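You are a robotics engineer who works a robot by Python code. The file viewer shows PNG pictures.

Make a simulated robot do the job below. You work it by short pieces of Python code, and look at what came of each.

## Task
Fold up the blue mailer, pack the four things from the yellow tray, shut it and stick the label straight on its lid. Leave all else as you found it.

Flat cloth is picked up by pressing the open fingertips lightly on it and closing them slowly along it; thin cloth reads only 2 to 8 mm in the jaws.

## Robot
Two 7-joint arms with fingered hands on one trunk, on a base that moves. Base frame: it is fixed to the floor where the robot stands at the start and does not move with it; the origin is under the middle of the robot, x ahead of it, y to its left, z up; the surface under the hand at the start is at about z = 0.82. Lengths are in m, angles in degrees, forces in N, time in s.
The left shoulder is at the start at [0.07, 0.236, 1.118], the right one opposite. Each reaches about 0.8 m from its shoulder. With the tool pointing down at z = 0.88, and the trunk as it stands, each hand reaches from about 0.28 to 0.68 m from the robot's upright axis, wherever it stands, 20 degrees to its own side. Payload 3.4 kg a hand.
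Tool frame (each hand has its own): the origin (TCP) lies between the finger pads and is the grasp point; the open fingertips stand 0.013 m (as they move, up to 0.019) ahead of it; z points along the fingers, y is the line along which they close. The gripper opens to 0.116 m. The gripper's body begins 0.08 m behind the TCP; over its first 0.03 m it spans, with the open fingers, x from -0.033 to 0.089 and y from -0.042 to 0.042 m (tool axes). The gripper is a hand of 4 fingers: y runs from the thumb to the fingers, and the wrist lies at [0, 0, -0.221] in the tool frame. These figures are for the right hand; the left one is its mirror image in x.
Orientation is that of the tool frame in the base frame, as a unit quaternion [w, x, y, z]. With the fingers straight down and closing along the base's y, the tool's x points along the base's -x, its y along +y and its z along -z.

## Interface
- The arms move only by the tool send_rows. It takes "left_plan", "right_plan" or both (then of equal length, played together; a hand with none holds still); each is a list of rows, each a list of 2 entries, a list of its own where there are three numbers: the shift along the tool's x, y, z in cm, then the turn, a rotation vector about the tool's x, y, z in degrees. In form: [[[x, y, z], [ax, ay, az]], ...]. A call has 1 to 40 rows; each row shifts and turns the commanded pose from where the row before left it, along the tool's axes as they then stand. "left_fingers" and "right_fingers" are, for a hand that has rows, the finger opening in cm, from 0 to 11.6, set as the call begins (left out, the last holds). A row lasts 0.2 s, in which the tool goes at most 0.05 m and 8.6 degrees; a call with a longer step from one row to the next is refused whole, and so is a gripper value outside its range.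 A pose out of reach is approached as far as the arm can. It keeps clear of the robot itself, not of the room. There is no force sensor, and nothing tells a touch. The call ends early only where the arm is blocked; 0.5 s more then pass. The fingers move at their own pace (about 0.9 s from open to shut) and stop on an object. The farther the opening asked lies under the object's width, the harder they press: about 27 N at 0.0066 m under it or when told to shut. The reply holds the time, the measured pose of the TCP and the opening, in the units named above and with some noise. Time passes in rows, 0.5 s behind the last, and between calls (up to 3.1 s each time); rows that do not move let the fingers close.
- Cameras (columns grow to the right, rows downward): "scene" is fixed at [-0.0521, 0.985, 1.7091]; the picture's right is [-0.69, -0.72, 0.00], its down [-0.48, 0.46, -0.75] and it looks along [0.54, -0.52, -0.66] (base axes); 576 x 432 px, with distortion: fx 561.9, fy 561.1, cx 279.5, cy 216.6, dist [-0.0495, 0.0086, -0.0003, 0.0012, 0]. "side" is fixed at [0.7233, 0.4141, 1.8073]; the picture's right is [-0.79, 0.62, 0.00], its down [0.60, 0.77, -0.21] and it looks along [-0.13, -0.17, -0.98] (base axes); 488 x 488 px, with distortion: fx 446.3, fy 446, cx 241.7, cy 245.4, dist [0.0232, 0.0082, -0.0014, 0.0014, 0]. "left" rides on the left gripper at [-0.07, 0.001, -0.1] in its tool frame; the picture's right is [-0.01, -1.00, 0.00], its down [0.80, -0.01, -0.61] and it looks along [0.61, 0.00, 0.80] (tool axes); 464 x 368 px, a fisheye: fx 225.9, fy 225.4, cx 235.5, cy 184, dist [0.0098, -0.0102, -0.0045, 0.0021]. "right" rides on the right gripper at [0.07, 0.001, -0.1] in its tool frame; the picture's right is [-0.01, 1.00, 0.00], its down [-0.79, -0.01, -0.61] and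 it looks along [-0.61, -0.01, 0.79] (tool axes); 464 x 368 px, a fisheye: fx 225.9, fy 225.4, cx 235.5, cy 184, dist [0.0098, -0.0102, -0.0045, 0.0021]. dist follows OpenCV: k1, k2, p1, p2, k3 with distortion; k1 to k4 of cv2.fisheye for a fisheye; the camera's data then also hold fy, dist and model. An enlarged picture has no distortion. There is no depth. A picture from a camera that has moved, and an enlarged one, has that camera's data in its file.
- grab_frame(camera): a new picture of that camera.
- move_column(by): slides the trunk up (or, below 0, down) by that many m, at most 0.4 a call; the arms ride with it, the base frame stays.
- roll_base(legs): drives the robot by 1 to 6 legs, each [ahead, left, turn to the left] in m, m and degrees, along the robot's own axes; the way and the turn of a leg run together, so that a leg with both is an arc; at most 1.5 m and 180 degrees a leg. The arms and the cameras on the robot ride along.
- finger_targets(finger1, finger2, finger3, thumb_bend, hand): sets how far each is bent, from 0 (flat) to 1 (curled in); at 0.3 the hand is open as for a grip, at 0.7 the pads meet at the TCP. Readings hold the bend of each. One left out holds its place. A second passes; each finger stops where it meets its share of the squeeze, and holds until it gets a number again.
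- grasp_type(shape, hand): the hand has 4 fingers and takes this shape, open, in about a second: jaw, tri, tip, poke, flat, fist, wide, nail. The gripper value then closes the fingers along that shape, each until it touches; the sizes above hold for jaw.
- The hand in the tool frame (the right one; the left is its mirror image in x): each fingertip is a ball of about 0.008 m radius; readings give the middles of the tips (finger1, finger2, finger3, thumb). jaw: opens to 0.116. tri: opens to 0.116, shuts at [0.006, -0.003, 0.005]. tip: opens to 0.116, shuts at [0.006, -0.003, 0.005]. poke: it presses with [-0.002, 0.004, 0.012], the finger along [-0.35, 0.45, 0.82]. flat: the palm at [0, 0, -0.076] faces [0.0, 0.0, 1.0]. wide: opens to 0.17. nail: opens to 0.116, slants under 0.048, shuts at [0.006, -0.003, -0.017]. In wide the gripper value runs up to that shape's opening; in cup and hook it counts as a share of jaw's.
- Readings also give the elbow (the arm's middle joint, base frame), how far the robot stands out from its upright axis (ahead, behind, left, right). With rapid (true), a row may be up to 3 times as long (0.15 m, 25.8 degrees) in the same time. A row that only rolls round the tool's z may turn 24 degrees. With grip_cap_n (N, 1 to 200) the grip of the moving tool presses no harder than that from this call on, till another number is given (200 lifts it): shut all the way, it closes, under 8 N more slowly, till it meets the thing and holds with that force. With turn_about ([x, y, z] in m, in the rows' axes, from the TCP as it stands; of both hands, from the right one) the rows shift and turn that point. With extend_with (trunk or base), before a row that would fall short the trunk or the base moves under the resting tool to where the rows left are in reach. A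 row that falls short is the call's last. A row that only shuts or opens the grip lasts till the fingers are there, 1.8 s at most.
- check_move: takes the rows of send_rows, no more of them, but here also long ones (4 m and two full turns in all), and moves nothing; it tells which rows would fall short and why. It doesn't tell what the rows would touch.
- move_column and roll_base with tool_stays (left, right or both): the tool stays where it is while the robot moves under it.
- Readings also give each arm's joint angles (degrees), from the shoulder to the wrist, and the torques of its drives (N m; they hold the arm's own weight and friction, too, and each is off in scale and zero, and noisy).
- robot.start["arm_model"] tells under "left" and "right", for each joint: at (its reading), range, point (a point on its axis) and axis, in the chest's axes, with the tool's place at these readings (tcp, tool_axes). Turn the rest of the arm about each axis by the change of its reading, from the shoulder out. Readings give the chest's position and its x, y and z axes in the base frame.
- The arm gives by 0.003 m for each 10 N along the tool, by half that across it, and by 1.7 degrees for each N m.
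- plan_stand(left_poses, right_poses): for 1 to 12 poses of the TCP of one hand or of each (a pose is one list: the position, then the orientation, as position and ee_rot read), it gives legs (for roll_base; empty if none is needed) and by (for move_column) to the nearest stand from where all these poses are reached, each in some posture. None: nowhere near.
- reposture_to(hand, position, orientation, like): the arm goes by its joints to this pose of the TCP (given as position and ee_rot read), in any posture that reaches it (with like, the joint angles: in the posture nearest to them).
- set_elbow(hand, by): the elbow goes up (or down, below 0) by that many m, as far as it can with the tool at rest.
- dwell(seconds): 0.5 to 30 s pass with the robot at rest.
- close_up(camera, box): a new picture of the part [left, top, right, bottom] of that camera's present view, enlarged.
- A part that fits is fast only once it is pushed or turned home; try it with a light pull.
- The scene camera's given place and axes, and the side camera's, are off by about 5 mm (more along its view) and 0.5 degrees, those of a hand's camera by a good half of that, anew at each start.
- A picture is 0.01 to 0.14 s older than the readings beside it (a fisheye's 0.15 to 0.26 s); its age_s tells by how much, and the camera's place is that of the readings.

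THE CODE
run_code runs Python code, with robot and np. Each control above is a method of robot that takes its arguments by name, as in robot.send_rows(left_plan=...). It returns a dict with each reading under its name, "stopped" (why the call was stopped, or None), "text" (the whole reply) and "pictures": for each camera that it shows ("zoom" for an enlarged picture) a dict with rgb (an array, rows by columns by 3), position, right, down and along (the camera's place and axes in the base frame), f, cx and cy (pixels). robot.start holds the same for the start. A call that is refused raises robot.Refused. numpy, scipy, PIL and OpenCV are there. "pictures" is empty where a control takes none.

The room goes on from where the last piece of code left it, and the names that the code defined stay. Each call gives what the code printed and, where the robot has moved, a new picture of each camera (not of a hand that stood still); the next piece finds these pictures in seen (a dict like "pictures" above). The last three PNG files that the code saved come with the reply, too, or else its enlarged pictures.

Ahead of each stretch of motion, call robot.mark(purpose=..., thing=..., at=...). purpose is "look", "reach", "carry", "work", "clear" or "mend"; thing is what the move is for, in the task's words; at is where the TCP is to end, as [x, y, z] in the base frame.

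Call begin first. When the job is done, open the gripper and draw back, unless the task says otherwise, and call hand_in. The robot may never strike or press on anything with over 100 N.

Request:
begin()

```text
The code runs in /workdir/runs/start0.
time_s: 0.0
left_position: [0.3707, 0.4317, 0.9473]
left_ee_rot: [-0.001, -0.001, 1.0, -0.001]
left_opening: 0.1158
left_shape: jaw
left_bend: [0.3, 0.3, 0.3, 0.3]
left_fingertips: [[-0.0189, 0.0663, 0.0052], [0.0191, 0.0656, 0.0047], [0.019, -0.0663, 0.005], [-0.0188, -0.0659, 0.0052]]
left_joint angles: [1.7, 72.1, 18.6, 114.8, 81.1, -115.4, 110.1]
left_joint torques: [6.21, 9.17, 5.02, 1.58, -0.04, 0.03, 0.02]
left_elbow: [0.0995, 0.4996, 1.0446]
right_position: [0.3479, 0.0165, 1.0245]
right_ee_rot: [0.001, 0.0, 1.0, -0.001]
right_opening: 0.1159
right_shape: jaw
right_bend: [0.3, 0.3, 0.3, 0.3]
right_fingertips: [[0.0194, 0.0661, 0.0054], [-0.0184, 0.0656, 0.0046], [-0.0193, -0.0661, 0.0046], [0.0195, -0.0662, 0.0049]]
right_joint angles: [86.9, 10.6, -64.1, 106.1, 94.1, -115.2, 5.6]
right_joint torques: [10.73, 0.45, 5.99, -0.36, 0.03, -0.1, 0.07]
right_elbow: [0.3432, -0.2613, 1.1175]
trunk travel left (down, up): [-0.625, 0.315]
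robot x, y, heading: [-0.0034, 0.0026, 0.1]
stands out: [0.466, 0.263, 0.569, 0.322]
chest position: [0.002, 0.002, 1.1188]
chest axes: [[1.0, 0.0, -0.0022], [0.0, 1.0, -0.0016], [0.0022, 0.0016, 1.0]]
at 0 s; pictures: scene, right, left, side
```

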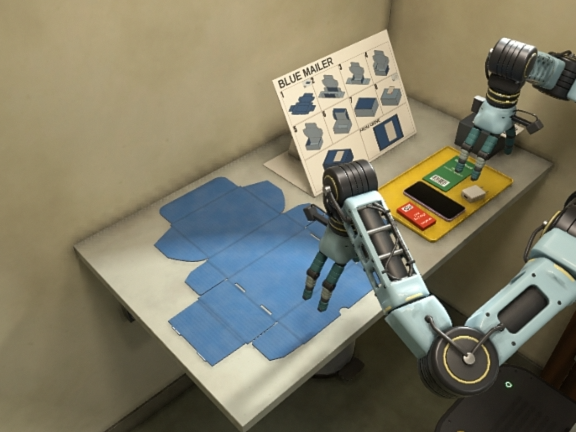

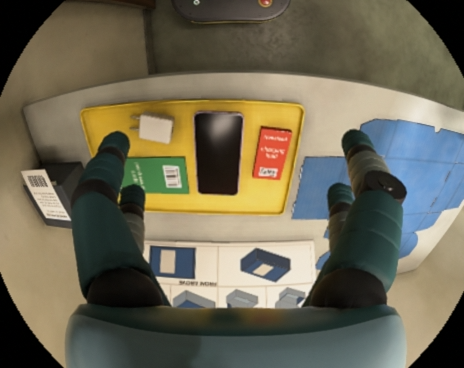

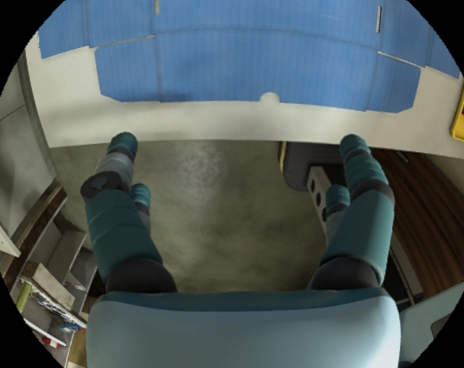

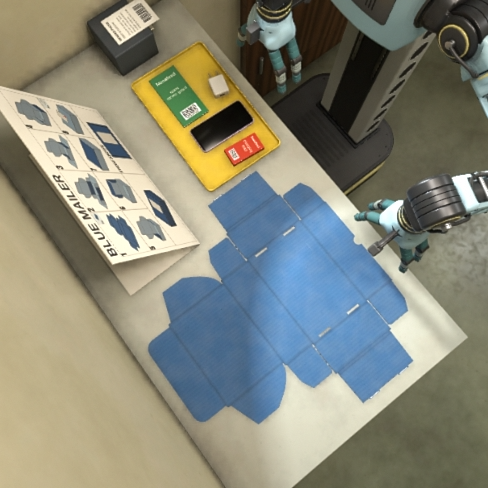

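```python
import numpy as np, cv2, os
from PIL import Image
print(robot.start.keys())
print({k:(v if k!='rgb' else v.shape) for k,v in robot.start['pictures']['scene'].items()})
print(robot.start['arm_model'])
z=robot.close_up(camera='scene',box=[260,20,420,200])
print(z.keys()); print({k:(v if k!='rgb' else v.shape) for k,v in z['pictures']['zoom'].items()})
```

```text
dict_keys(['stopped', 'text', 'time_s', 'left_position', 'left_ee_rot', 'left_opening', 'left_shape', 'left_bend', 'left_fingertips', 'left_joint angles', 'left_joint torques', 'left_elbow', 'right_position', 'right_ee_rot', 'right_opening', 'right_shape', 'right_bend', 'right_fingertips', 'right_joint angles', 'right_joint torques', 'right_elbow', 'trunk travel left (down, up)', 'robot x, y, heading', 'stands out', 'chest position', 'chest axes', 'pictures', 'arm_model'])
{'position': array([-0.0521,  0.985 ,  1.7091]), 'right': array([-0.6914, -0.7225,  0.    ]), 'down': array([-0.4763,  0.4558, -0.7519]), 'along': array([ 0.5432, -0.5198, -0.6593]), 'f': 561.9, 'cx': 279.5, 'cy': 216.6, 'fy': 561.1, 'dist': array([-0.0495,  0.0086, -0.0003,  0.0012,  0.    ]), 'model': 'radial', 'age_s': 0.051, 'rgb': (432, 576, 3)}
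{'left': {'at': [1.73, 72.13, 18.58, 114.82, 81.08, -115.42, 110.11], 'range': [[-66.0, 170.0], [-23.0, 147.0], [-147.0, 147.0], [2.0, 144.0], [-164.0, 164.0], [-115.0, 115.0], [-172.0, 172.0]], 'point': [[0.0675, 0.1674, 0.0005], [0.0675, 0.2343, 0.0006], [0.0683, 0.3125, -0.0244], [0.0971, 0.4975, -0.0733], [0.1909, 0.4932, -0.0353], [0.3657, 0.429, 0.0537], [0.3658, 0.4291, -0.0013]], 'axis': [[0.0, -1.0, -0.0016], [0.9995, 0.0, 0.0325], [-0.01, -0.9523, 0.3051], [0.3477, -0.2894, -0.8918], [-0.8468, 0.3115, -0.4312], [-0.3438, -0.939, -0.0032], [-0.0032, -0.0022, 1.0]], 'slides': [False, False, False, False, False, False, False], 'tcp': [0.3664, 0.4295, -0.1677], 'tool_axes': [[-1.0, -0.0001, -0.0032], [-0.0001, 1.0, 0.0022], [0.0032, 0.0022, -1.0]]}, 'right': {'at': [86.87, 10.57, -64.08, 106.05, 94.09, -115.2, 5.63], 'range': [[-66.0, 170.0], [-23.0, 147.0], [-147.0, 147.0], [2.0, 144.0], [-164.0, 164.0], [-115.0, 115.0], [-172.0, 172.0]], 'point': [[0.0675, -0.171, 0.0], [0.0675, -0.2379, -0.0001], [0.1481, -0.2529, -0.0044], [0.3414, -0.2627, -0.002], [0.3611, -0.1734, 0.0414], [0.3423, 0.0123, 0.1295], [0.3425, 0.0124, 0.0745]], 'axis': [[0.0, -1.0, -0.0016], [-0.0525, 0.0016, -0.9986], [0.9817, -0.1834, -0.0519], [-0.0329, -0.4312, 0.9017], [-0.0911, 0.8997, 0.4269], [0.9951, 0.0986, 0.0045], [0.0043, 0.0016, -1.0]], 'slides': [False, False, False, False, False, False, False], 'tcp': [0.3432, 0.0127, -0.0919], 'tool_axes': [[-1.0, -0.0006, -0.0043], [-0.0006, 1.0, 0.0016], [0.0043, 0.0016, -1.0]]}}
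dict_keys(['stopped', 'text', '2.39 times; it has an f, cx and cy of its own', 'pictures'])
{'position': array([-0.0521,  0.985 ,  1.7091]), 'right': array([-0.6914, -0.7225,  0.    ]), 'down': array([-0.4763,  0.4558, -0.7519]), 'along': array([ 0.5432, -0.5198, -0.6593]), 'f': 1344.4, 'cx': 142.1, 'cy': 474.8, 'age_s': 0.051, 'rgb': (435, 576, 3)}
at 0 s; pictures: 002_zoom.png
```

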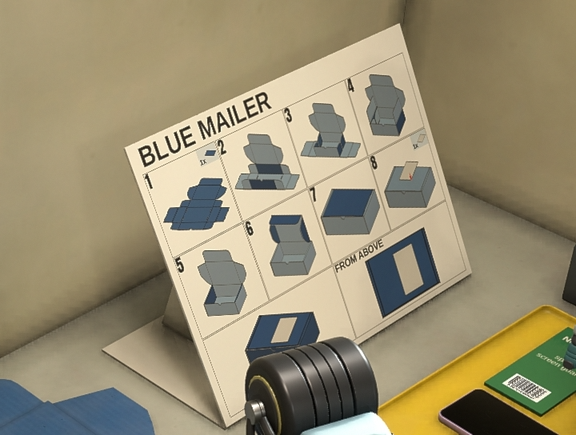

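```python
def zoom(cam,box,name=None):
    z=robot.close_up(camera=cam,box=box)['pictures']['zoom']
    if name: Image.fromarray(z['rgb']).save(name)
    return z
z1=zoom('scene',[278,70,348,125],'a1.png')
z2=zoom('scene',[335,42,405,112],'a2.png')
z3=zoom('scene',[292,95,372,160],'a3.png')
```

```text
at 0 s; pictures: a1.png, a2.png, a3.png
```

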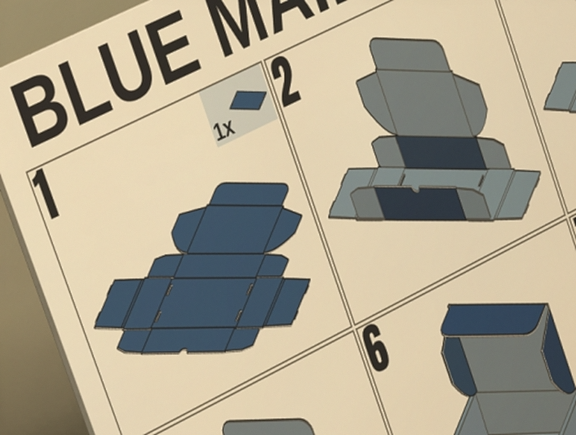

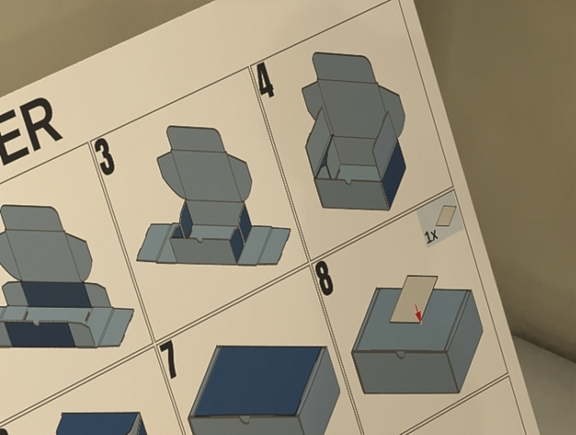

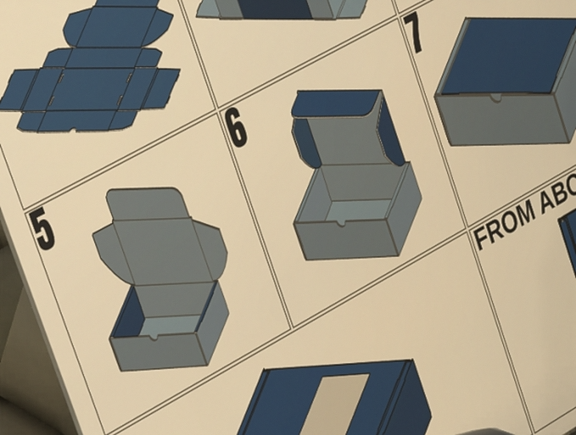

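```python
z1=zoom('scene',[355,100,420,160],'a1.png')
z2=zoom('side',[130,150,440,440],'a2.png')
z3=zoom('side',[70,0,290,200],'a3.png')
```

```text
at 0 s; pictures: a1.png, a2.png, a3.png
```

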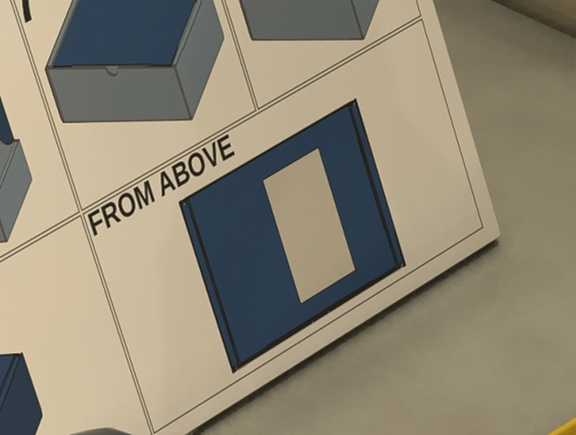

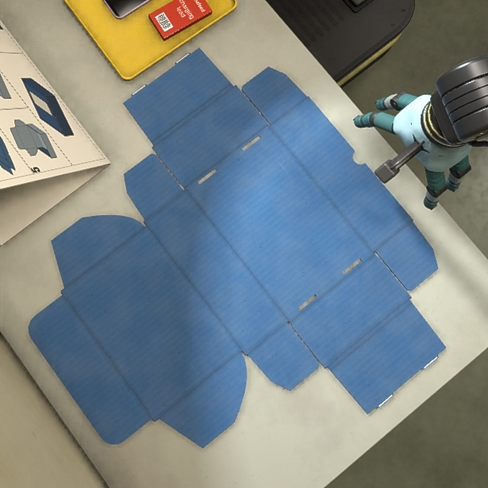

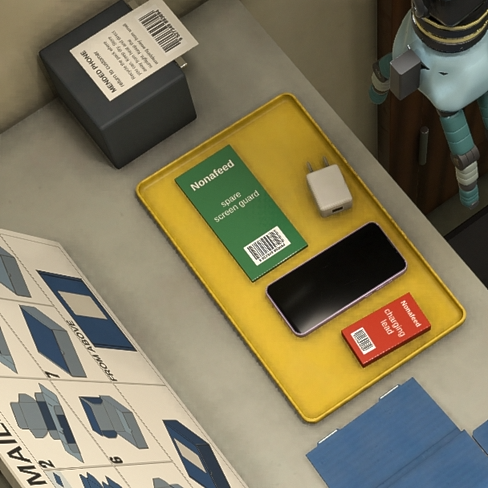

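```python
from scipy.spatial.transform import Rotation as Rot
from scipy.optimize import least_squares
def Rc(c): return np.stack([c['right'],c['down'],c['along']],0)
def proj(c,P):
    P=np.asarray(P,float); sh=P.shape[:-1]; P=P.reshape(-1,3)
    Q=(P-c['position'])@Rc(c).T
    fx=c['f']; fy=c.get('fy',fx); m=c.get('model',None); d=c.get('dist',None)
    if m is None or d is None:
        u=Q[:,0]/Q[:,2]; v=Q[:,1]/Q[:,2]
    elif m=='radial':
        x=Q[:,0]/Q[:,2]; y=Q[:,1]/Q[:,2]; r2=x*x+y*y
        k=1+d[0]*r2+d[1]*r2**2+d[4]*r2**3
        u=x*k+2*d[2]*x*y+d[3]*(r2+2*x*x); v=y*k+d[2]*(r2+2*y*y)+2*d[3]*x*y
    else:
        r=np.hypot(Q[:,0],Q[:,1])+1e-12; th=np.arctan2(r,Q[:,2])
        td=th*(1+d[0]*th**2+d[1]*th**4+d[2]*th**6+d[3]*th**8)
        u=Q[:,0]/r*td; v=Q[:,1]/r*td
    return np.stack([u*fx+c['cx'],v*fy+c['cy']],-1).reshape(sh+(2,))
def ray(c,uv):
    uv=np.asarray(uv,float).reshape(-1,2)
    fx=c['f']; fy=c.get('fy',fx); m=c.get('model',None); d=c.get('dist',None)
    u=(uv[:,0]-c['cx'])/fx; v=(uv[:,1]-c['cy'])/fy
    if m is None or d is None: Q=np.stack([u,v,np.ones_like(u)],-1)
    elif m=='radial':
        K=np.array([[fx,0,c['cx']],[0,fy,c['cy']],[0,0,1]])
        p=cv2.undistortPoints(uv.reshape(-1,1,2),K,np.array(d)).reshape(-1,2)
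        Q=np.c_[p,np.ones(len(p))]
    else:
        td=np.hypot(u,v)+1e-12; th=td.copy()
        for i in range(20): th=td/(1+d[0]*th**2+d[1]*th**4+d[2]*th**6+d[3]*th**8)
        Q=np.stack([u/td*np.sin(th),v/td*np.sin(th),np.cos(th)],-1)
    D=Q@Rc(c); return D/np.linalg.norm(D,axis=1,keepdims=True)
def onz(c,uv,z):
    D=ray(c,uv); t=(z-c['position'][2])/D[:,2]
    return np.squeeze(c['position']+D*t[:,None])
def tri(obs):
    A=np.zeros((3,3)); b=np.zeros(3); L=[]
    for c,uv in obs:
        d=ray(c,uv)[0]; M=np.eye(3)-np.outer(d,d); A+=M; b+=M@c['position']; L.append((M,c['position']))
    p=np.linalg.solve(A,b); return p,[np.linalg.norm(M@(p-o)) for M,o in L]
def ortho(c,x0,x1,y0,y1,z,res=0.001,grid=0.05):
    # up = +x, left = +y
    xs=np.arange(x1,x0,-res); ys=np.arange(y1,y0,-res)
    X,Y=np.meshgrid(xs,ys,indexing='ij'); P=np.stack([X,Y,np.full_like(X,z)],-1)
    uv=proj(c,P).astype(np.float32)
    im=cv2.remap(c['rgb'],uv[...,0],uv[...,1],cv2.INTER_CUBIC)
    if grid:
        im=im.copy()
        for x in np.arange(np.ceil(x0/grid)*grid,x1,grid):
            r=int(round((x1-x)/res)); cv2.line(im,(0,r),(8,r),(255,0,0),1); cv2.putText(im,'%.2f'%x,(10,r+4),0,0.35,(255,0,0),1)
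        for y in np.arange(np.ceil(y0/grid)*grid,y1,grid):
            q=int(round((y1-y)/res)); cv2.line(im,(q,0),(q,8),(255,0,0),1); cv2.putText(im,'%.2f'%y,(q-14,20),0,0.35,(255,0,0),1)
    return im
def save(im,n): Image.fromarray(im).save(n)
S0=robot.start['pictures']
zs=zoom('side',[130,150,440,440]); zc=zoom('scene',[140,160,400,380])
save(ortho(zs,0.28,0.92,0.05,0.75,0.82,0.0008),'a1.png')
save(ortho(zc,0.28,0.92,0.05,0.75,0.82,0.0008),'a2.png')
save(ortho(S0['left'],0.28,0.92,0.05,0.75,0.82,0.0008),'a3.png')
```

```text
at 0 s; pictures: a1.png, a2.png, a3.png
```

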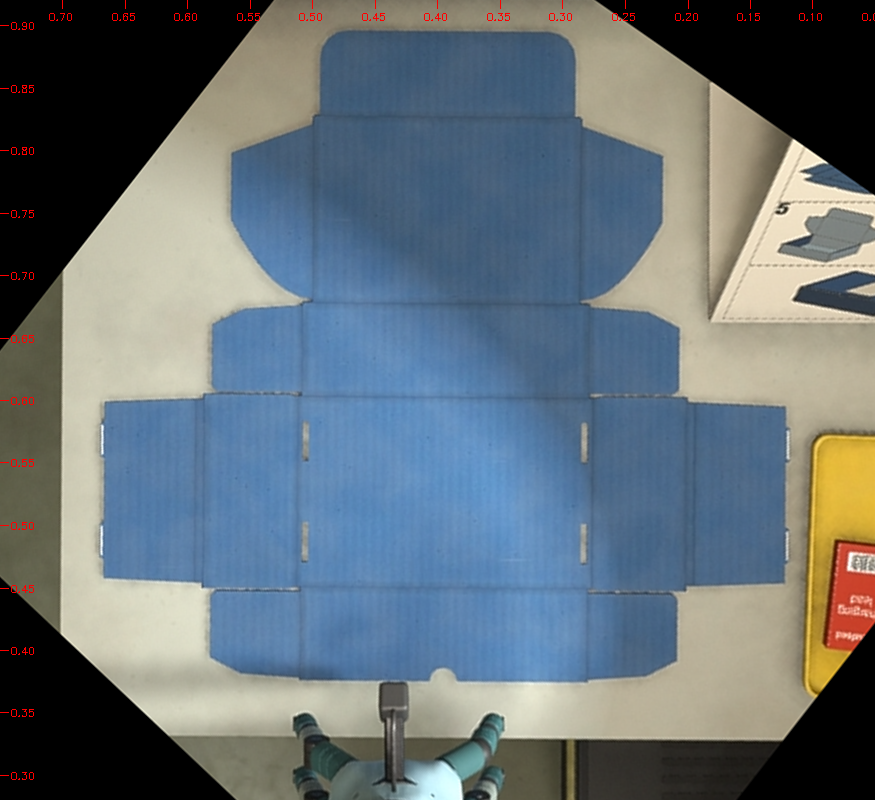

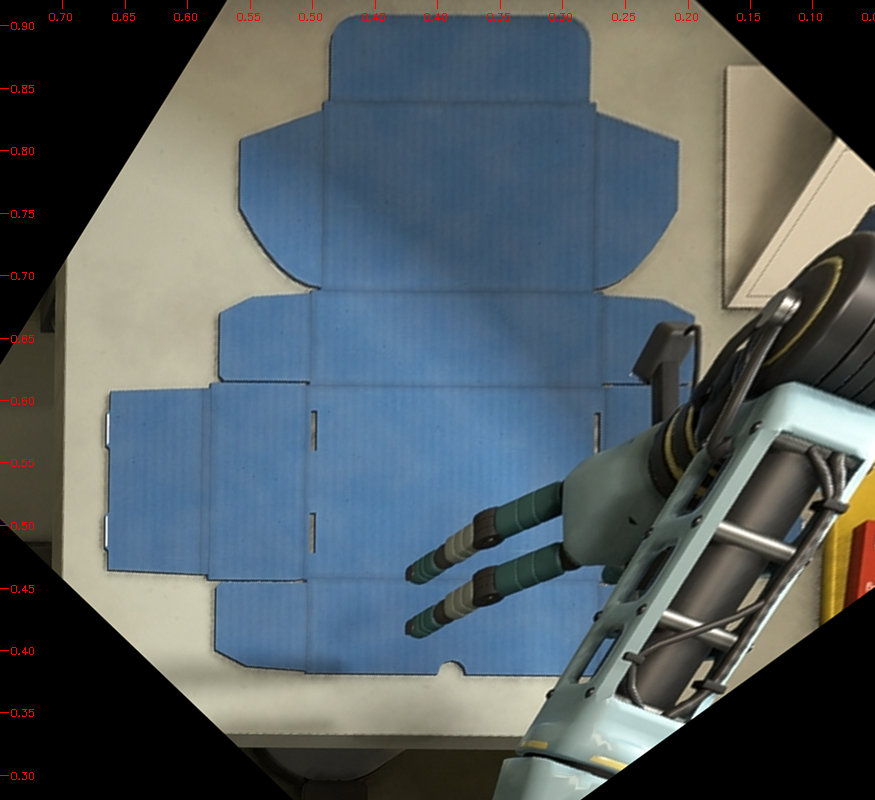

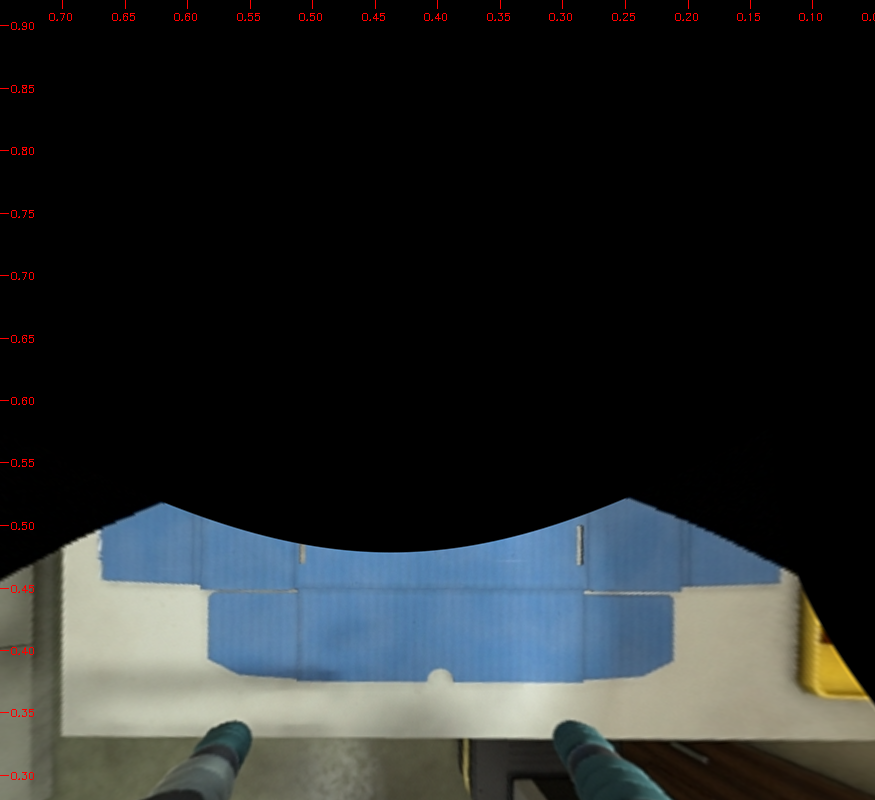

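```python
z1=zoom('scene',[160,275,280,370],'a1.png')
z2=zoom('scene',[240,290,360,380],'a2.png')
z3=zoom('scene',[145,165,295,280],'a3.png')
```

```text
at 0 s; pictures: a1.png, a2.png, a3.png
```

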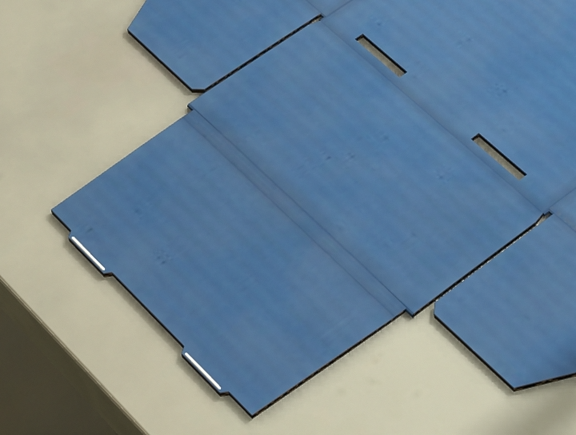

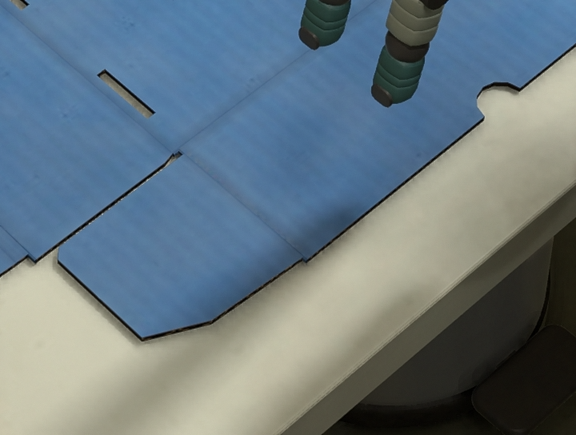

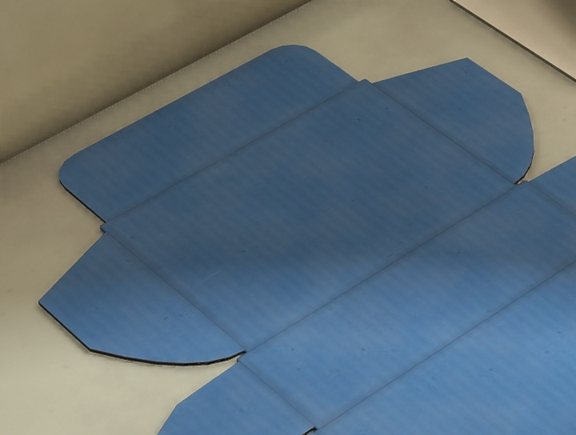

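```python
z1=zoom('side',[300,290,425,415],'a1.png')
z2=zoom('left',[20,0,200,135],'a2.png')
z3=zoom('left',[290,0,464,130],'a3.png')
```

```text
at 0 s; pictures: a1.png, a2.png, a3.png
```

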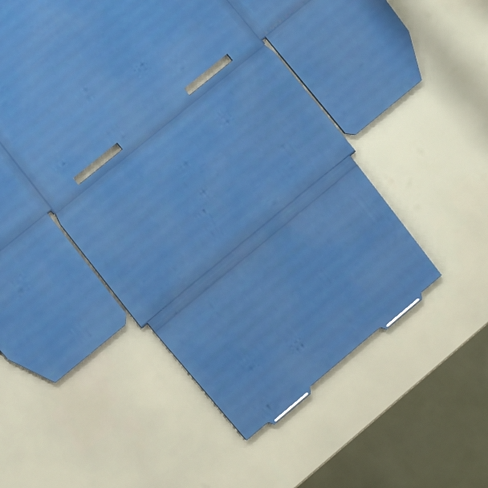

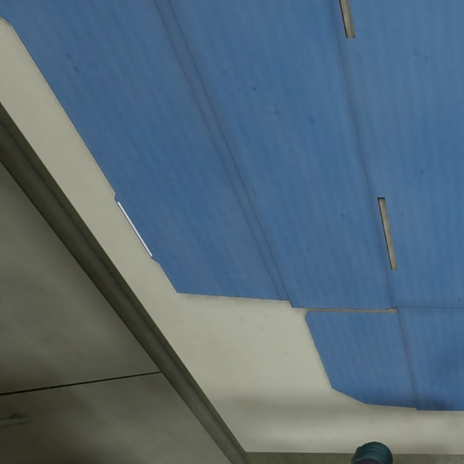

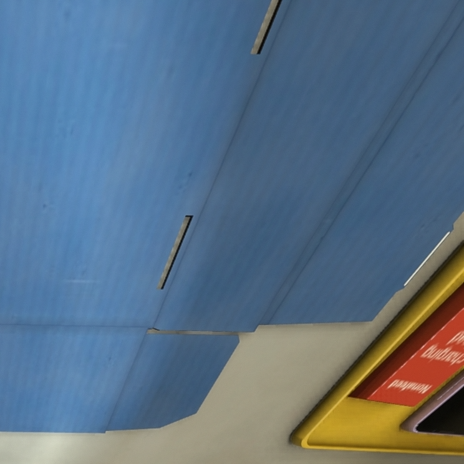

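```python
SZ={'scene':(576,432),'side':(488,488),'left':(464,368),'right':(464,368)}
def frame(cam): return robot.grab_frame(camera=cam)['pictures'][cam]
def tiles(cam,P,n=5.0):
    c=frame(cam); uv=proj(c,P); W,H=SZ[cam]
    uv=uv.reshape(-1,2)
    u0,v0=np.clip(uv.min(0),0,[W,H]); u1,v1=np.clip(uv.max(0),0,[W,H])
    w=W/n; h=(H if cam in('scene','side') else W)/n
    T=[]
    nu=max(1,int(np.ceil((u1-u0-w)/(w*0.8)))+1); nv=max(1,int(np.ceil((v1-v0-h)/(h*0.8)))+1)
    for a in np.linspace(min(u0,W-w),max(0,min(max(u1-w,u0),W-w)),nu):
        for b in np.linspace(min(v0,H-h),max(0,min(max(v1-h,v0),H-h)),nv):
            inside=((uv[:,0]>a)&(uv[:,0]<a+w)&(uv[:,1]>b)&(uv[:,1]<b+h)).any()
            if inside: T.append(zoom(cam,[int(a),int(b),int(a+w),int(b+h)]))
    return T
def mosaic(T,x0,x1,y0,y1,z,res,fix=None):
    xs=np.arange(x1,x0,-res); ys=np.arange(y1,y0,-res)
    X,Y=np.meshgrid(xs,ys,indexing='ij'); P=np.stack([X,Y,np.full_like(X,z)],-1)
    out=np.zeros(X.shape+(3,),np.uint8); best=np.zeros(X.shape)
    for c in T:
        if fix: c=fix(c)
        uv=proj(c,P).astype(np.float32); H,W=c['rgb'].shape[:2]
        m=np.minimum(np.minimum(uv[...,0],W-1-uv[...,0]),np.minimum(uv[...,1],H-1-uv[...,1]))
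        m[((P-c['position'])@c['along'])<=0]=-1
        im=cv2.remap(c['rgb'],uv[...,0],uv[...,1],cv2.INTER_CUBIC)
        k=m>best; out[k]=im[k]; best[k]=m[k]
    return out
def ticks(im,x1,y1,res,grid=0.02):
    im=im.copy(); H,W=im.shape[:2]
    for x in np.arange(np.floor(x1/grid)*grid,x1-H*res,-grid):
        r=int(round((x1-x)/res)); cv2.line(im,(0,r),(8,r),(255,0,0),1); cv2.putText(im,'%.2f'%x,(10,r+4),0,0.35,(255,0,0),1)
    for y in np.arange(np.floor(y1/grid)*grid,y1-W*res,-grid):
        q=int(round((y1-y)/res)); cv2.line(im,(q,0),(q,8),(255,0,0),1); cv2.putText(im,'%.2f'%y,(q-14,20),0,0.35,(255,0,0),1)
    return im
def gridP(x0,x1,y0,y1,z,n=30):
    X,Y=np.meshgrid(np.linspace(x0,x1,n),np.linspace(y0,y1,n)); return np.stack([X,Y,np.full_like(X,z)],-1)
Tside=tiles('side',gridP(0.3,0.95,-0.4,0.72,0.82,60))
Tscene=tiles('scene',gridP(0.3,0.95,-0.4,0.72,0.82,60))
print(len(Tside),len(Tscene))
save(ticks(mosaic(Tside,0.32,0.72,0.36,0.72,0.82,0.0004),0.72,0.72,0.0004),'a1.png')
save(ticks(mosaic(Tside,0.32,0.72,0.06,0.42,0.82,0.0004),0.72,0.42,0.0004),'a2.png')
save(ticks(mosaic(Tside,0.62,0.96,0.16,0.6,0.82,0.0004),0.96,0.6,0.0004),'a3.png')
```

```text
32 26
at 0 s; pictures: a1.png, a2.png, a3.png
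```

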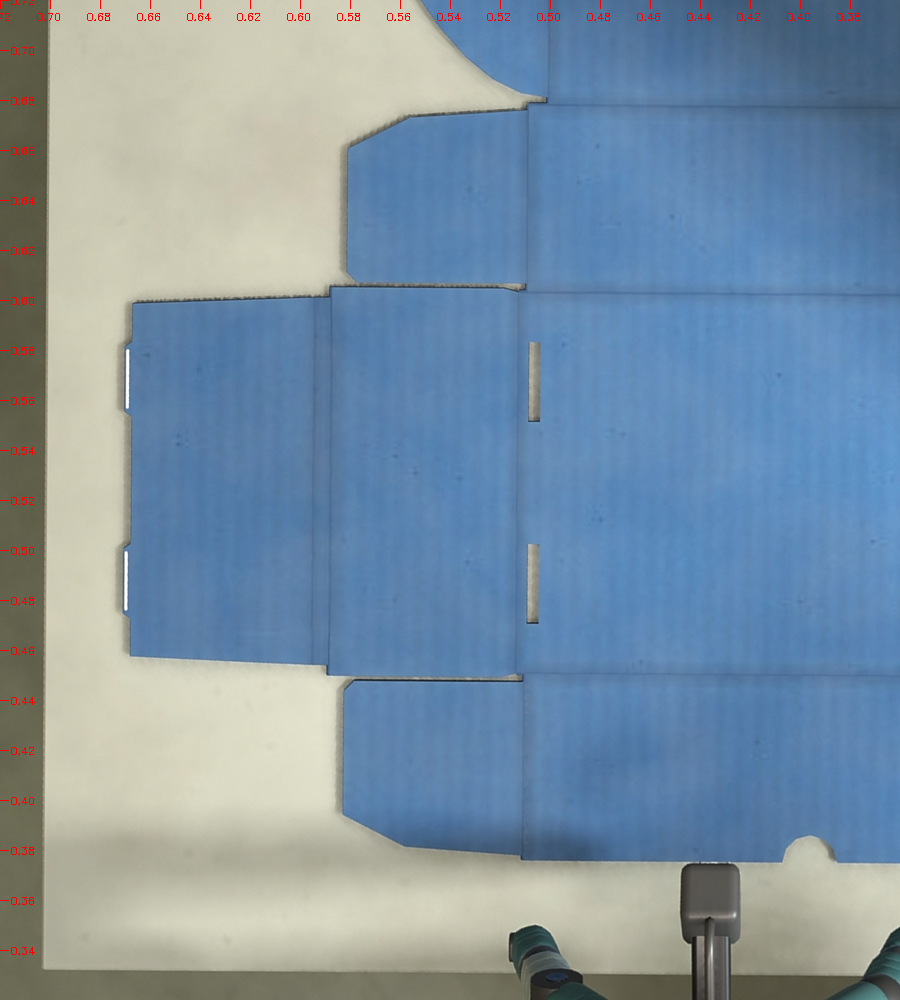

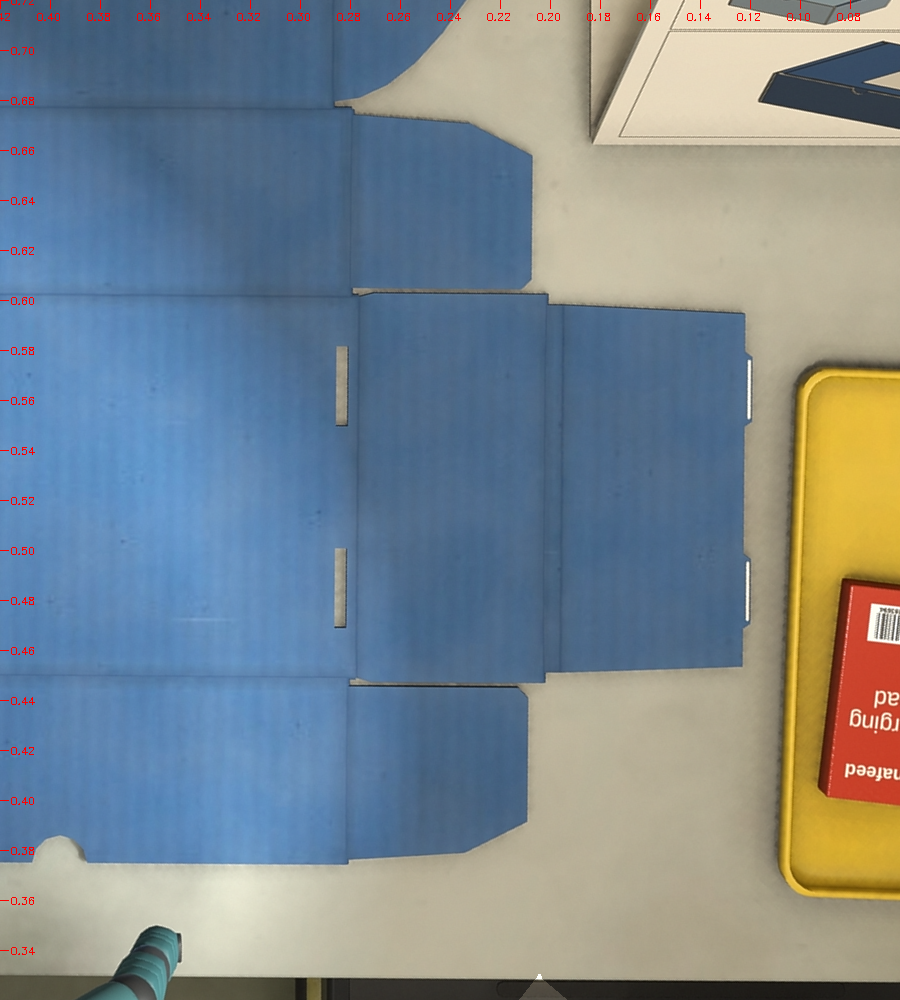

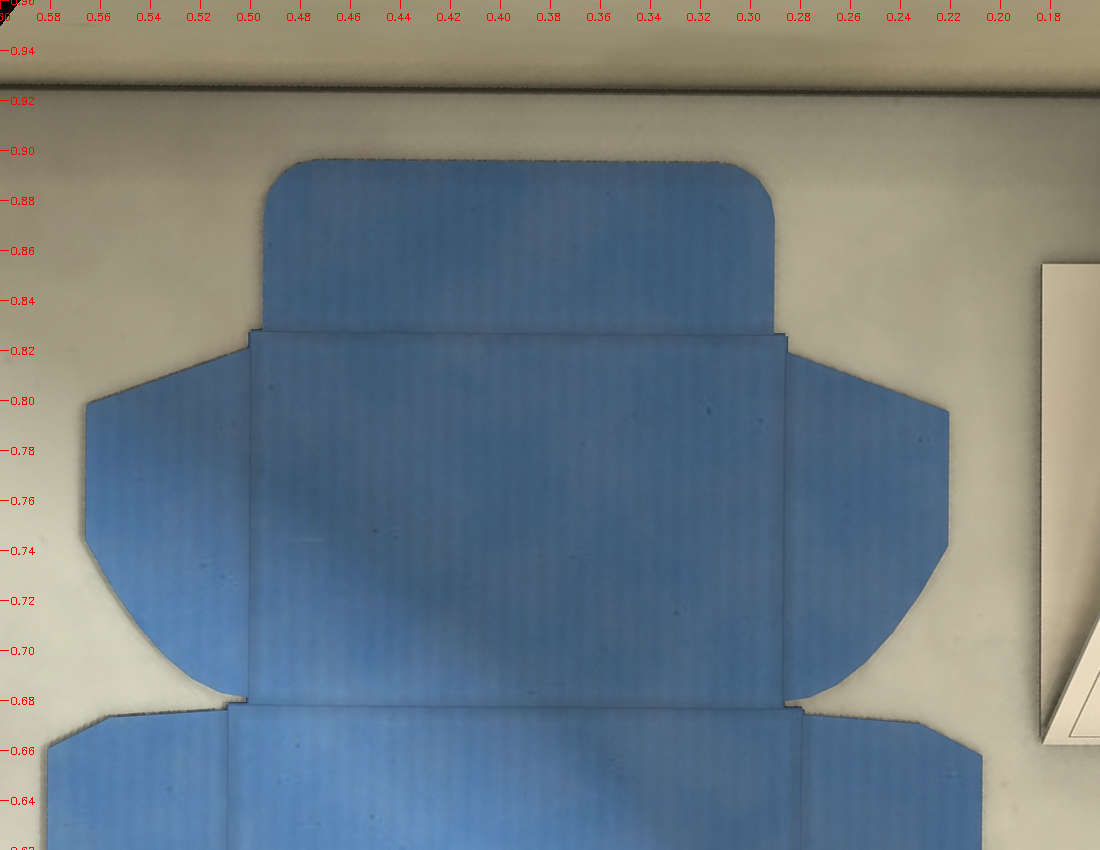

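```python
Tleft=tiles('left',gridP(0.32,0.55,0.0,0.72,0.82,60),4)
Tright=tiles('right',gridP(0.32,0.7,-0.4,0.6,0.82,60),4)
save(ticks(mosaic(Tscene,0.32,0.72,0.36,0.72,0.82,0.0004),0.72,0.72,0.0004),'a1.png')
save(ticks(mosaic(Tscene,0.62,0.96,0.16,0.6,0.82,0.0004),0.96,0.6,0.0004),'a2.png')
save(ticks(mosaic(Tleft,0.32,0.54,0.08,0.72,0.82,0.0004),0.54,0.72,0.0004),'a3.png')
```

```text
at 0 s; pictures: a1.png, a2.png, a3.png
```

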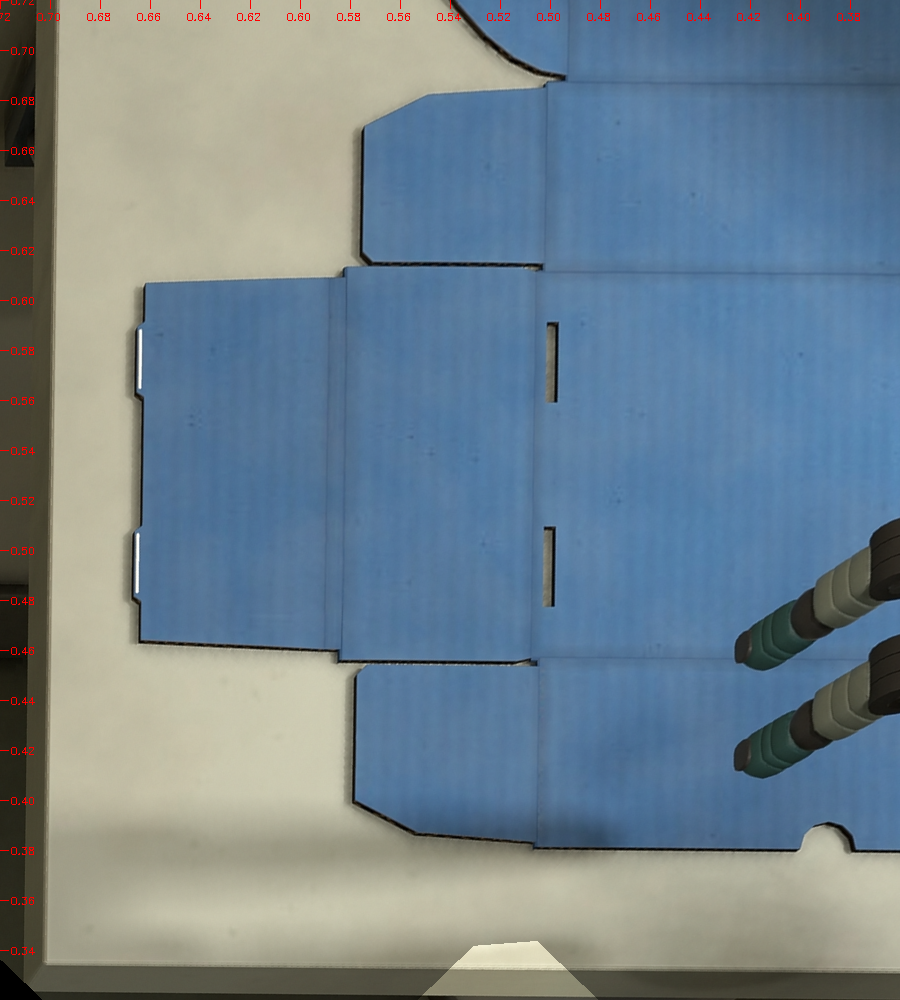

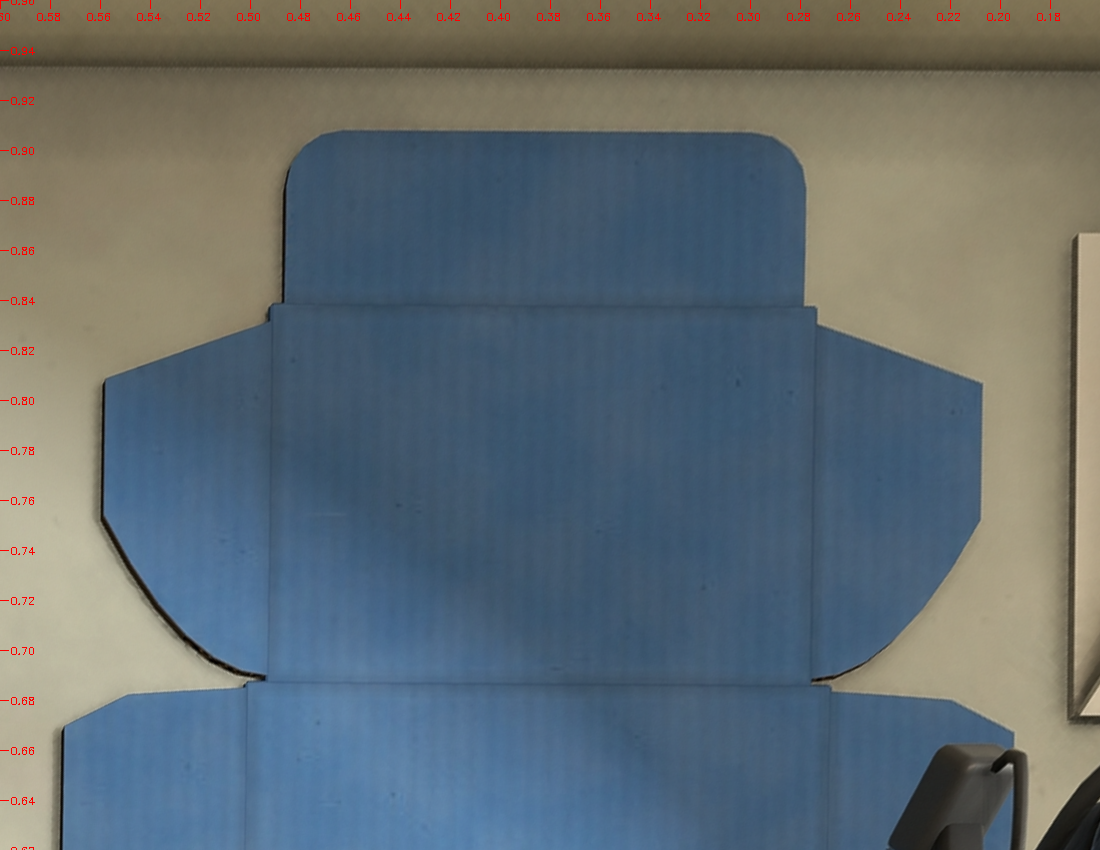

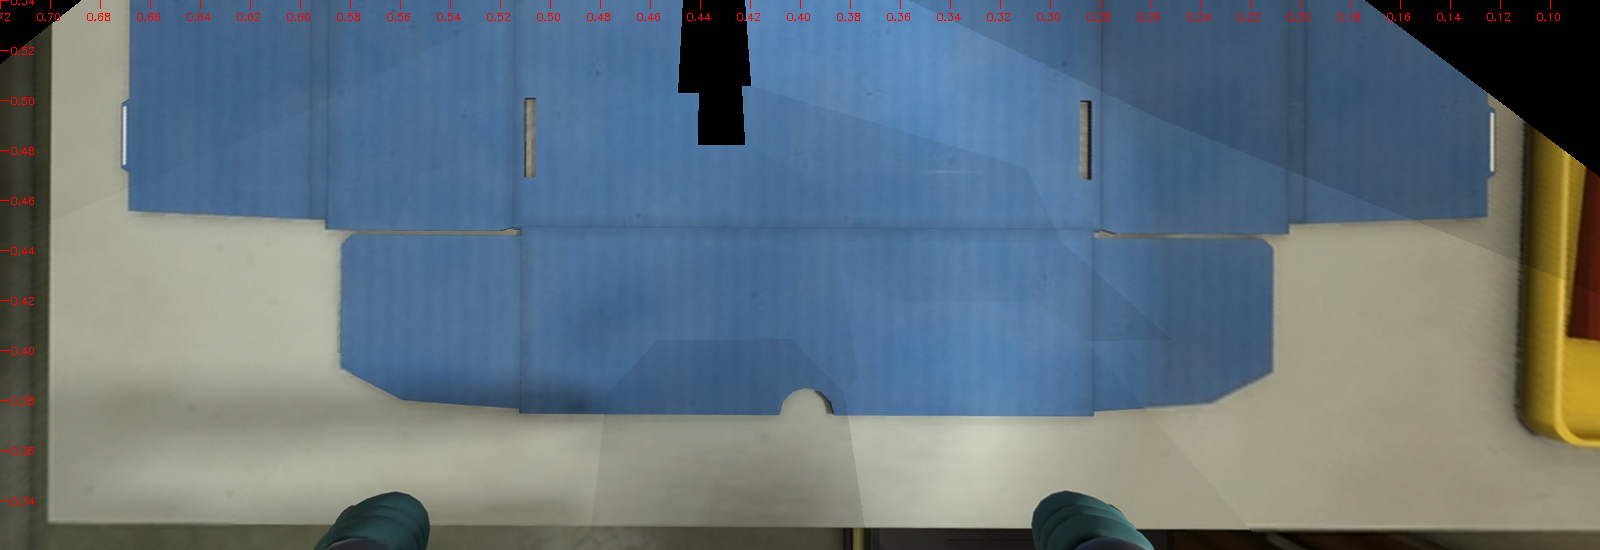

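```python
z1=zoom('scene',[285,245,365,320],'a1.png')
z2=zoom('scene',[290,320,576,432],'a2.png')
z3=zoom('side',[230,0,430,200],'a3.png')
```

```text
at 0 s; pictures: a1.png, a2.png, a3.png
```

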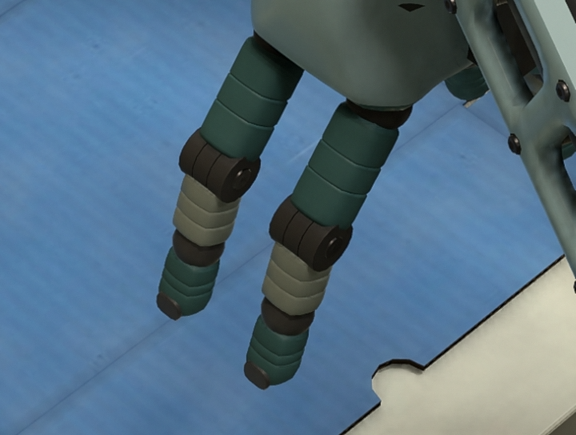

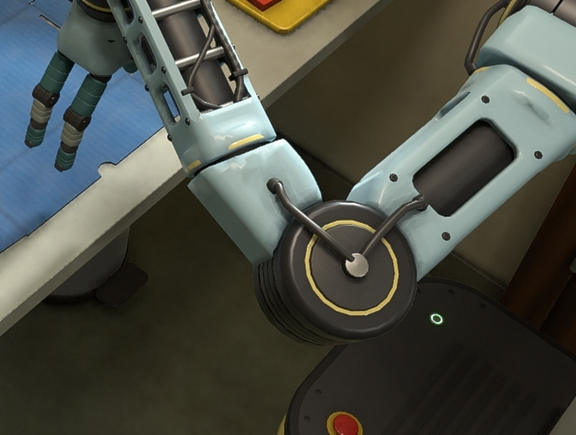

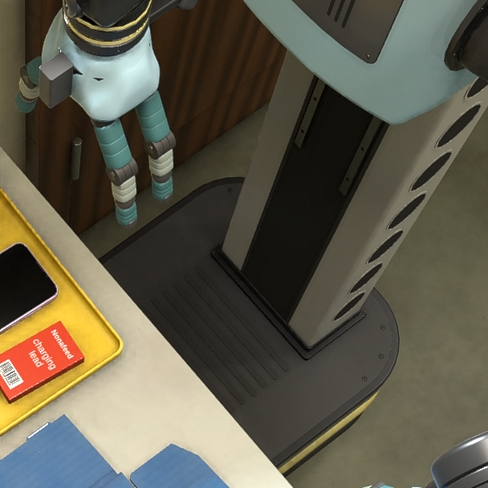

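```python
z1=zoom('left',[70,110,190,260],'a1.png')
z2=zoom('left',[150,120,400,330],'a2.png')
z3=zoom('side',[345,170,455,280],'a3.png')
```

```text
at 0 s; pictures: a1.png, a2.png, a3.png
```

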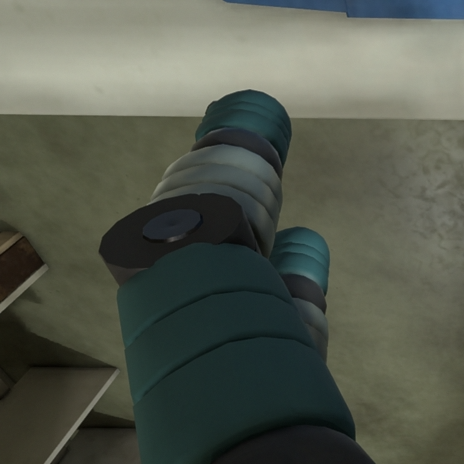

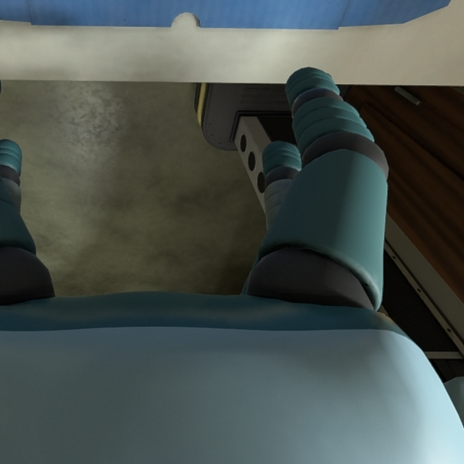

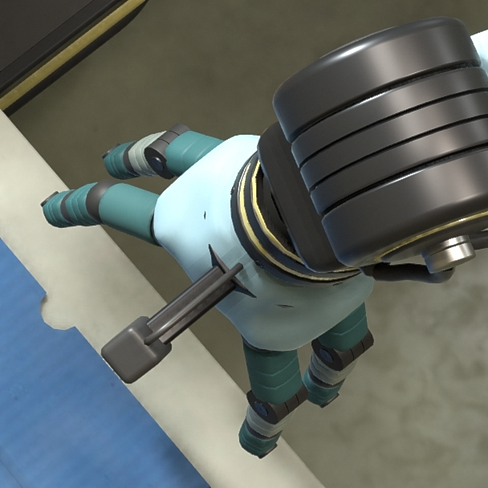

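```python
print('pedal',onz(z2c:=zoom('scene',[290,320,576,432]),[[120,305],[145,280],[100,295]],0.03))
print('bin foot',onz(z2c,[[60,303],[100,295],[128,260]],0.02))
print('base',onz(z2c,[[290,410],[330,355],[420,285],[460,288]],0.2))
print('base',onz(z2c,[[290,410],[330,355],[420,285],[460,288]],0.15))
save(ticks(mosaic(Tside,0.3,0.72,-0.42,0.14,0.825,0.0005),0.72,0.14,0.0005),'a1.png')
save(ticks(mosaic(Tscene,0.3,0.72,-0.42,0.14,0.825,0.0005),0.72,0.14,0.0005),'a2.png')
save(ticks(mosaic(Tright,0.3,0.72,-0.42,0.14,0.825,0.0005),0.72,0.14,0.0005),'a3.png')
```

```text
pedal [[ 0.55474458  0.0687343   0.03      ]
 [ 0.55723274 -0.00104641  0.03      ]
 [ 0.59174751  0.07878706  0.03      ]]
bin foot [[ 0.63297557  0.13552925  0.02      ]
 [ 0.59558199  0.07339004  0.02      ]
 [ 0.60887473 -0.01709097  0.02      ]]
base [[ 2.12394764e-01  1.15823792e-01  2.00000000e-01]
 [ 2.21026377e-01 -1.68898625e-04  2.00000000e-01]
 [ 1.90575311e-01 -2.06683402e-01  2.00000000e-01]
 [ 1.44364165e-01 -2.47094102e-01  2.00000000e-01]]
base [[ 0.22115809  0.08702596  0.15      ]
 [ 0.23007569 -0.03280984  0.15      ]
 [ 0.19861571 -0.24616665  0.15      ]
 [ 0.15087348 -0.28791625  0.15      ]]
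at 0 s; pictures: a1.png, a2.png, a3.png
```

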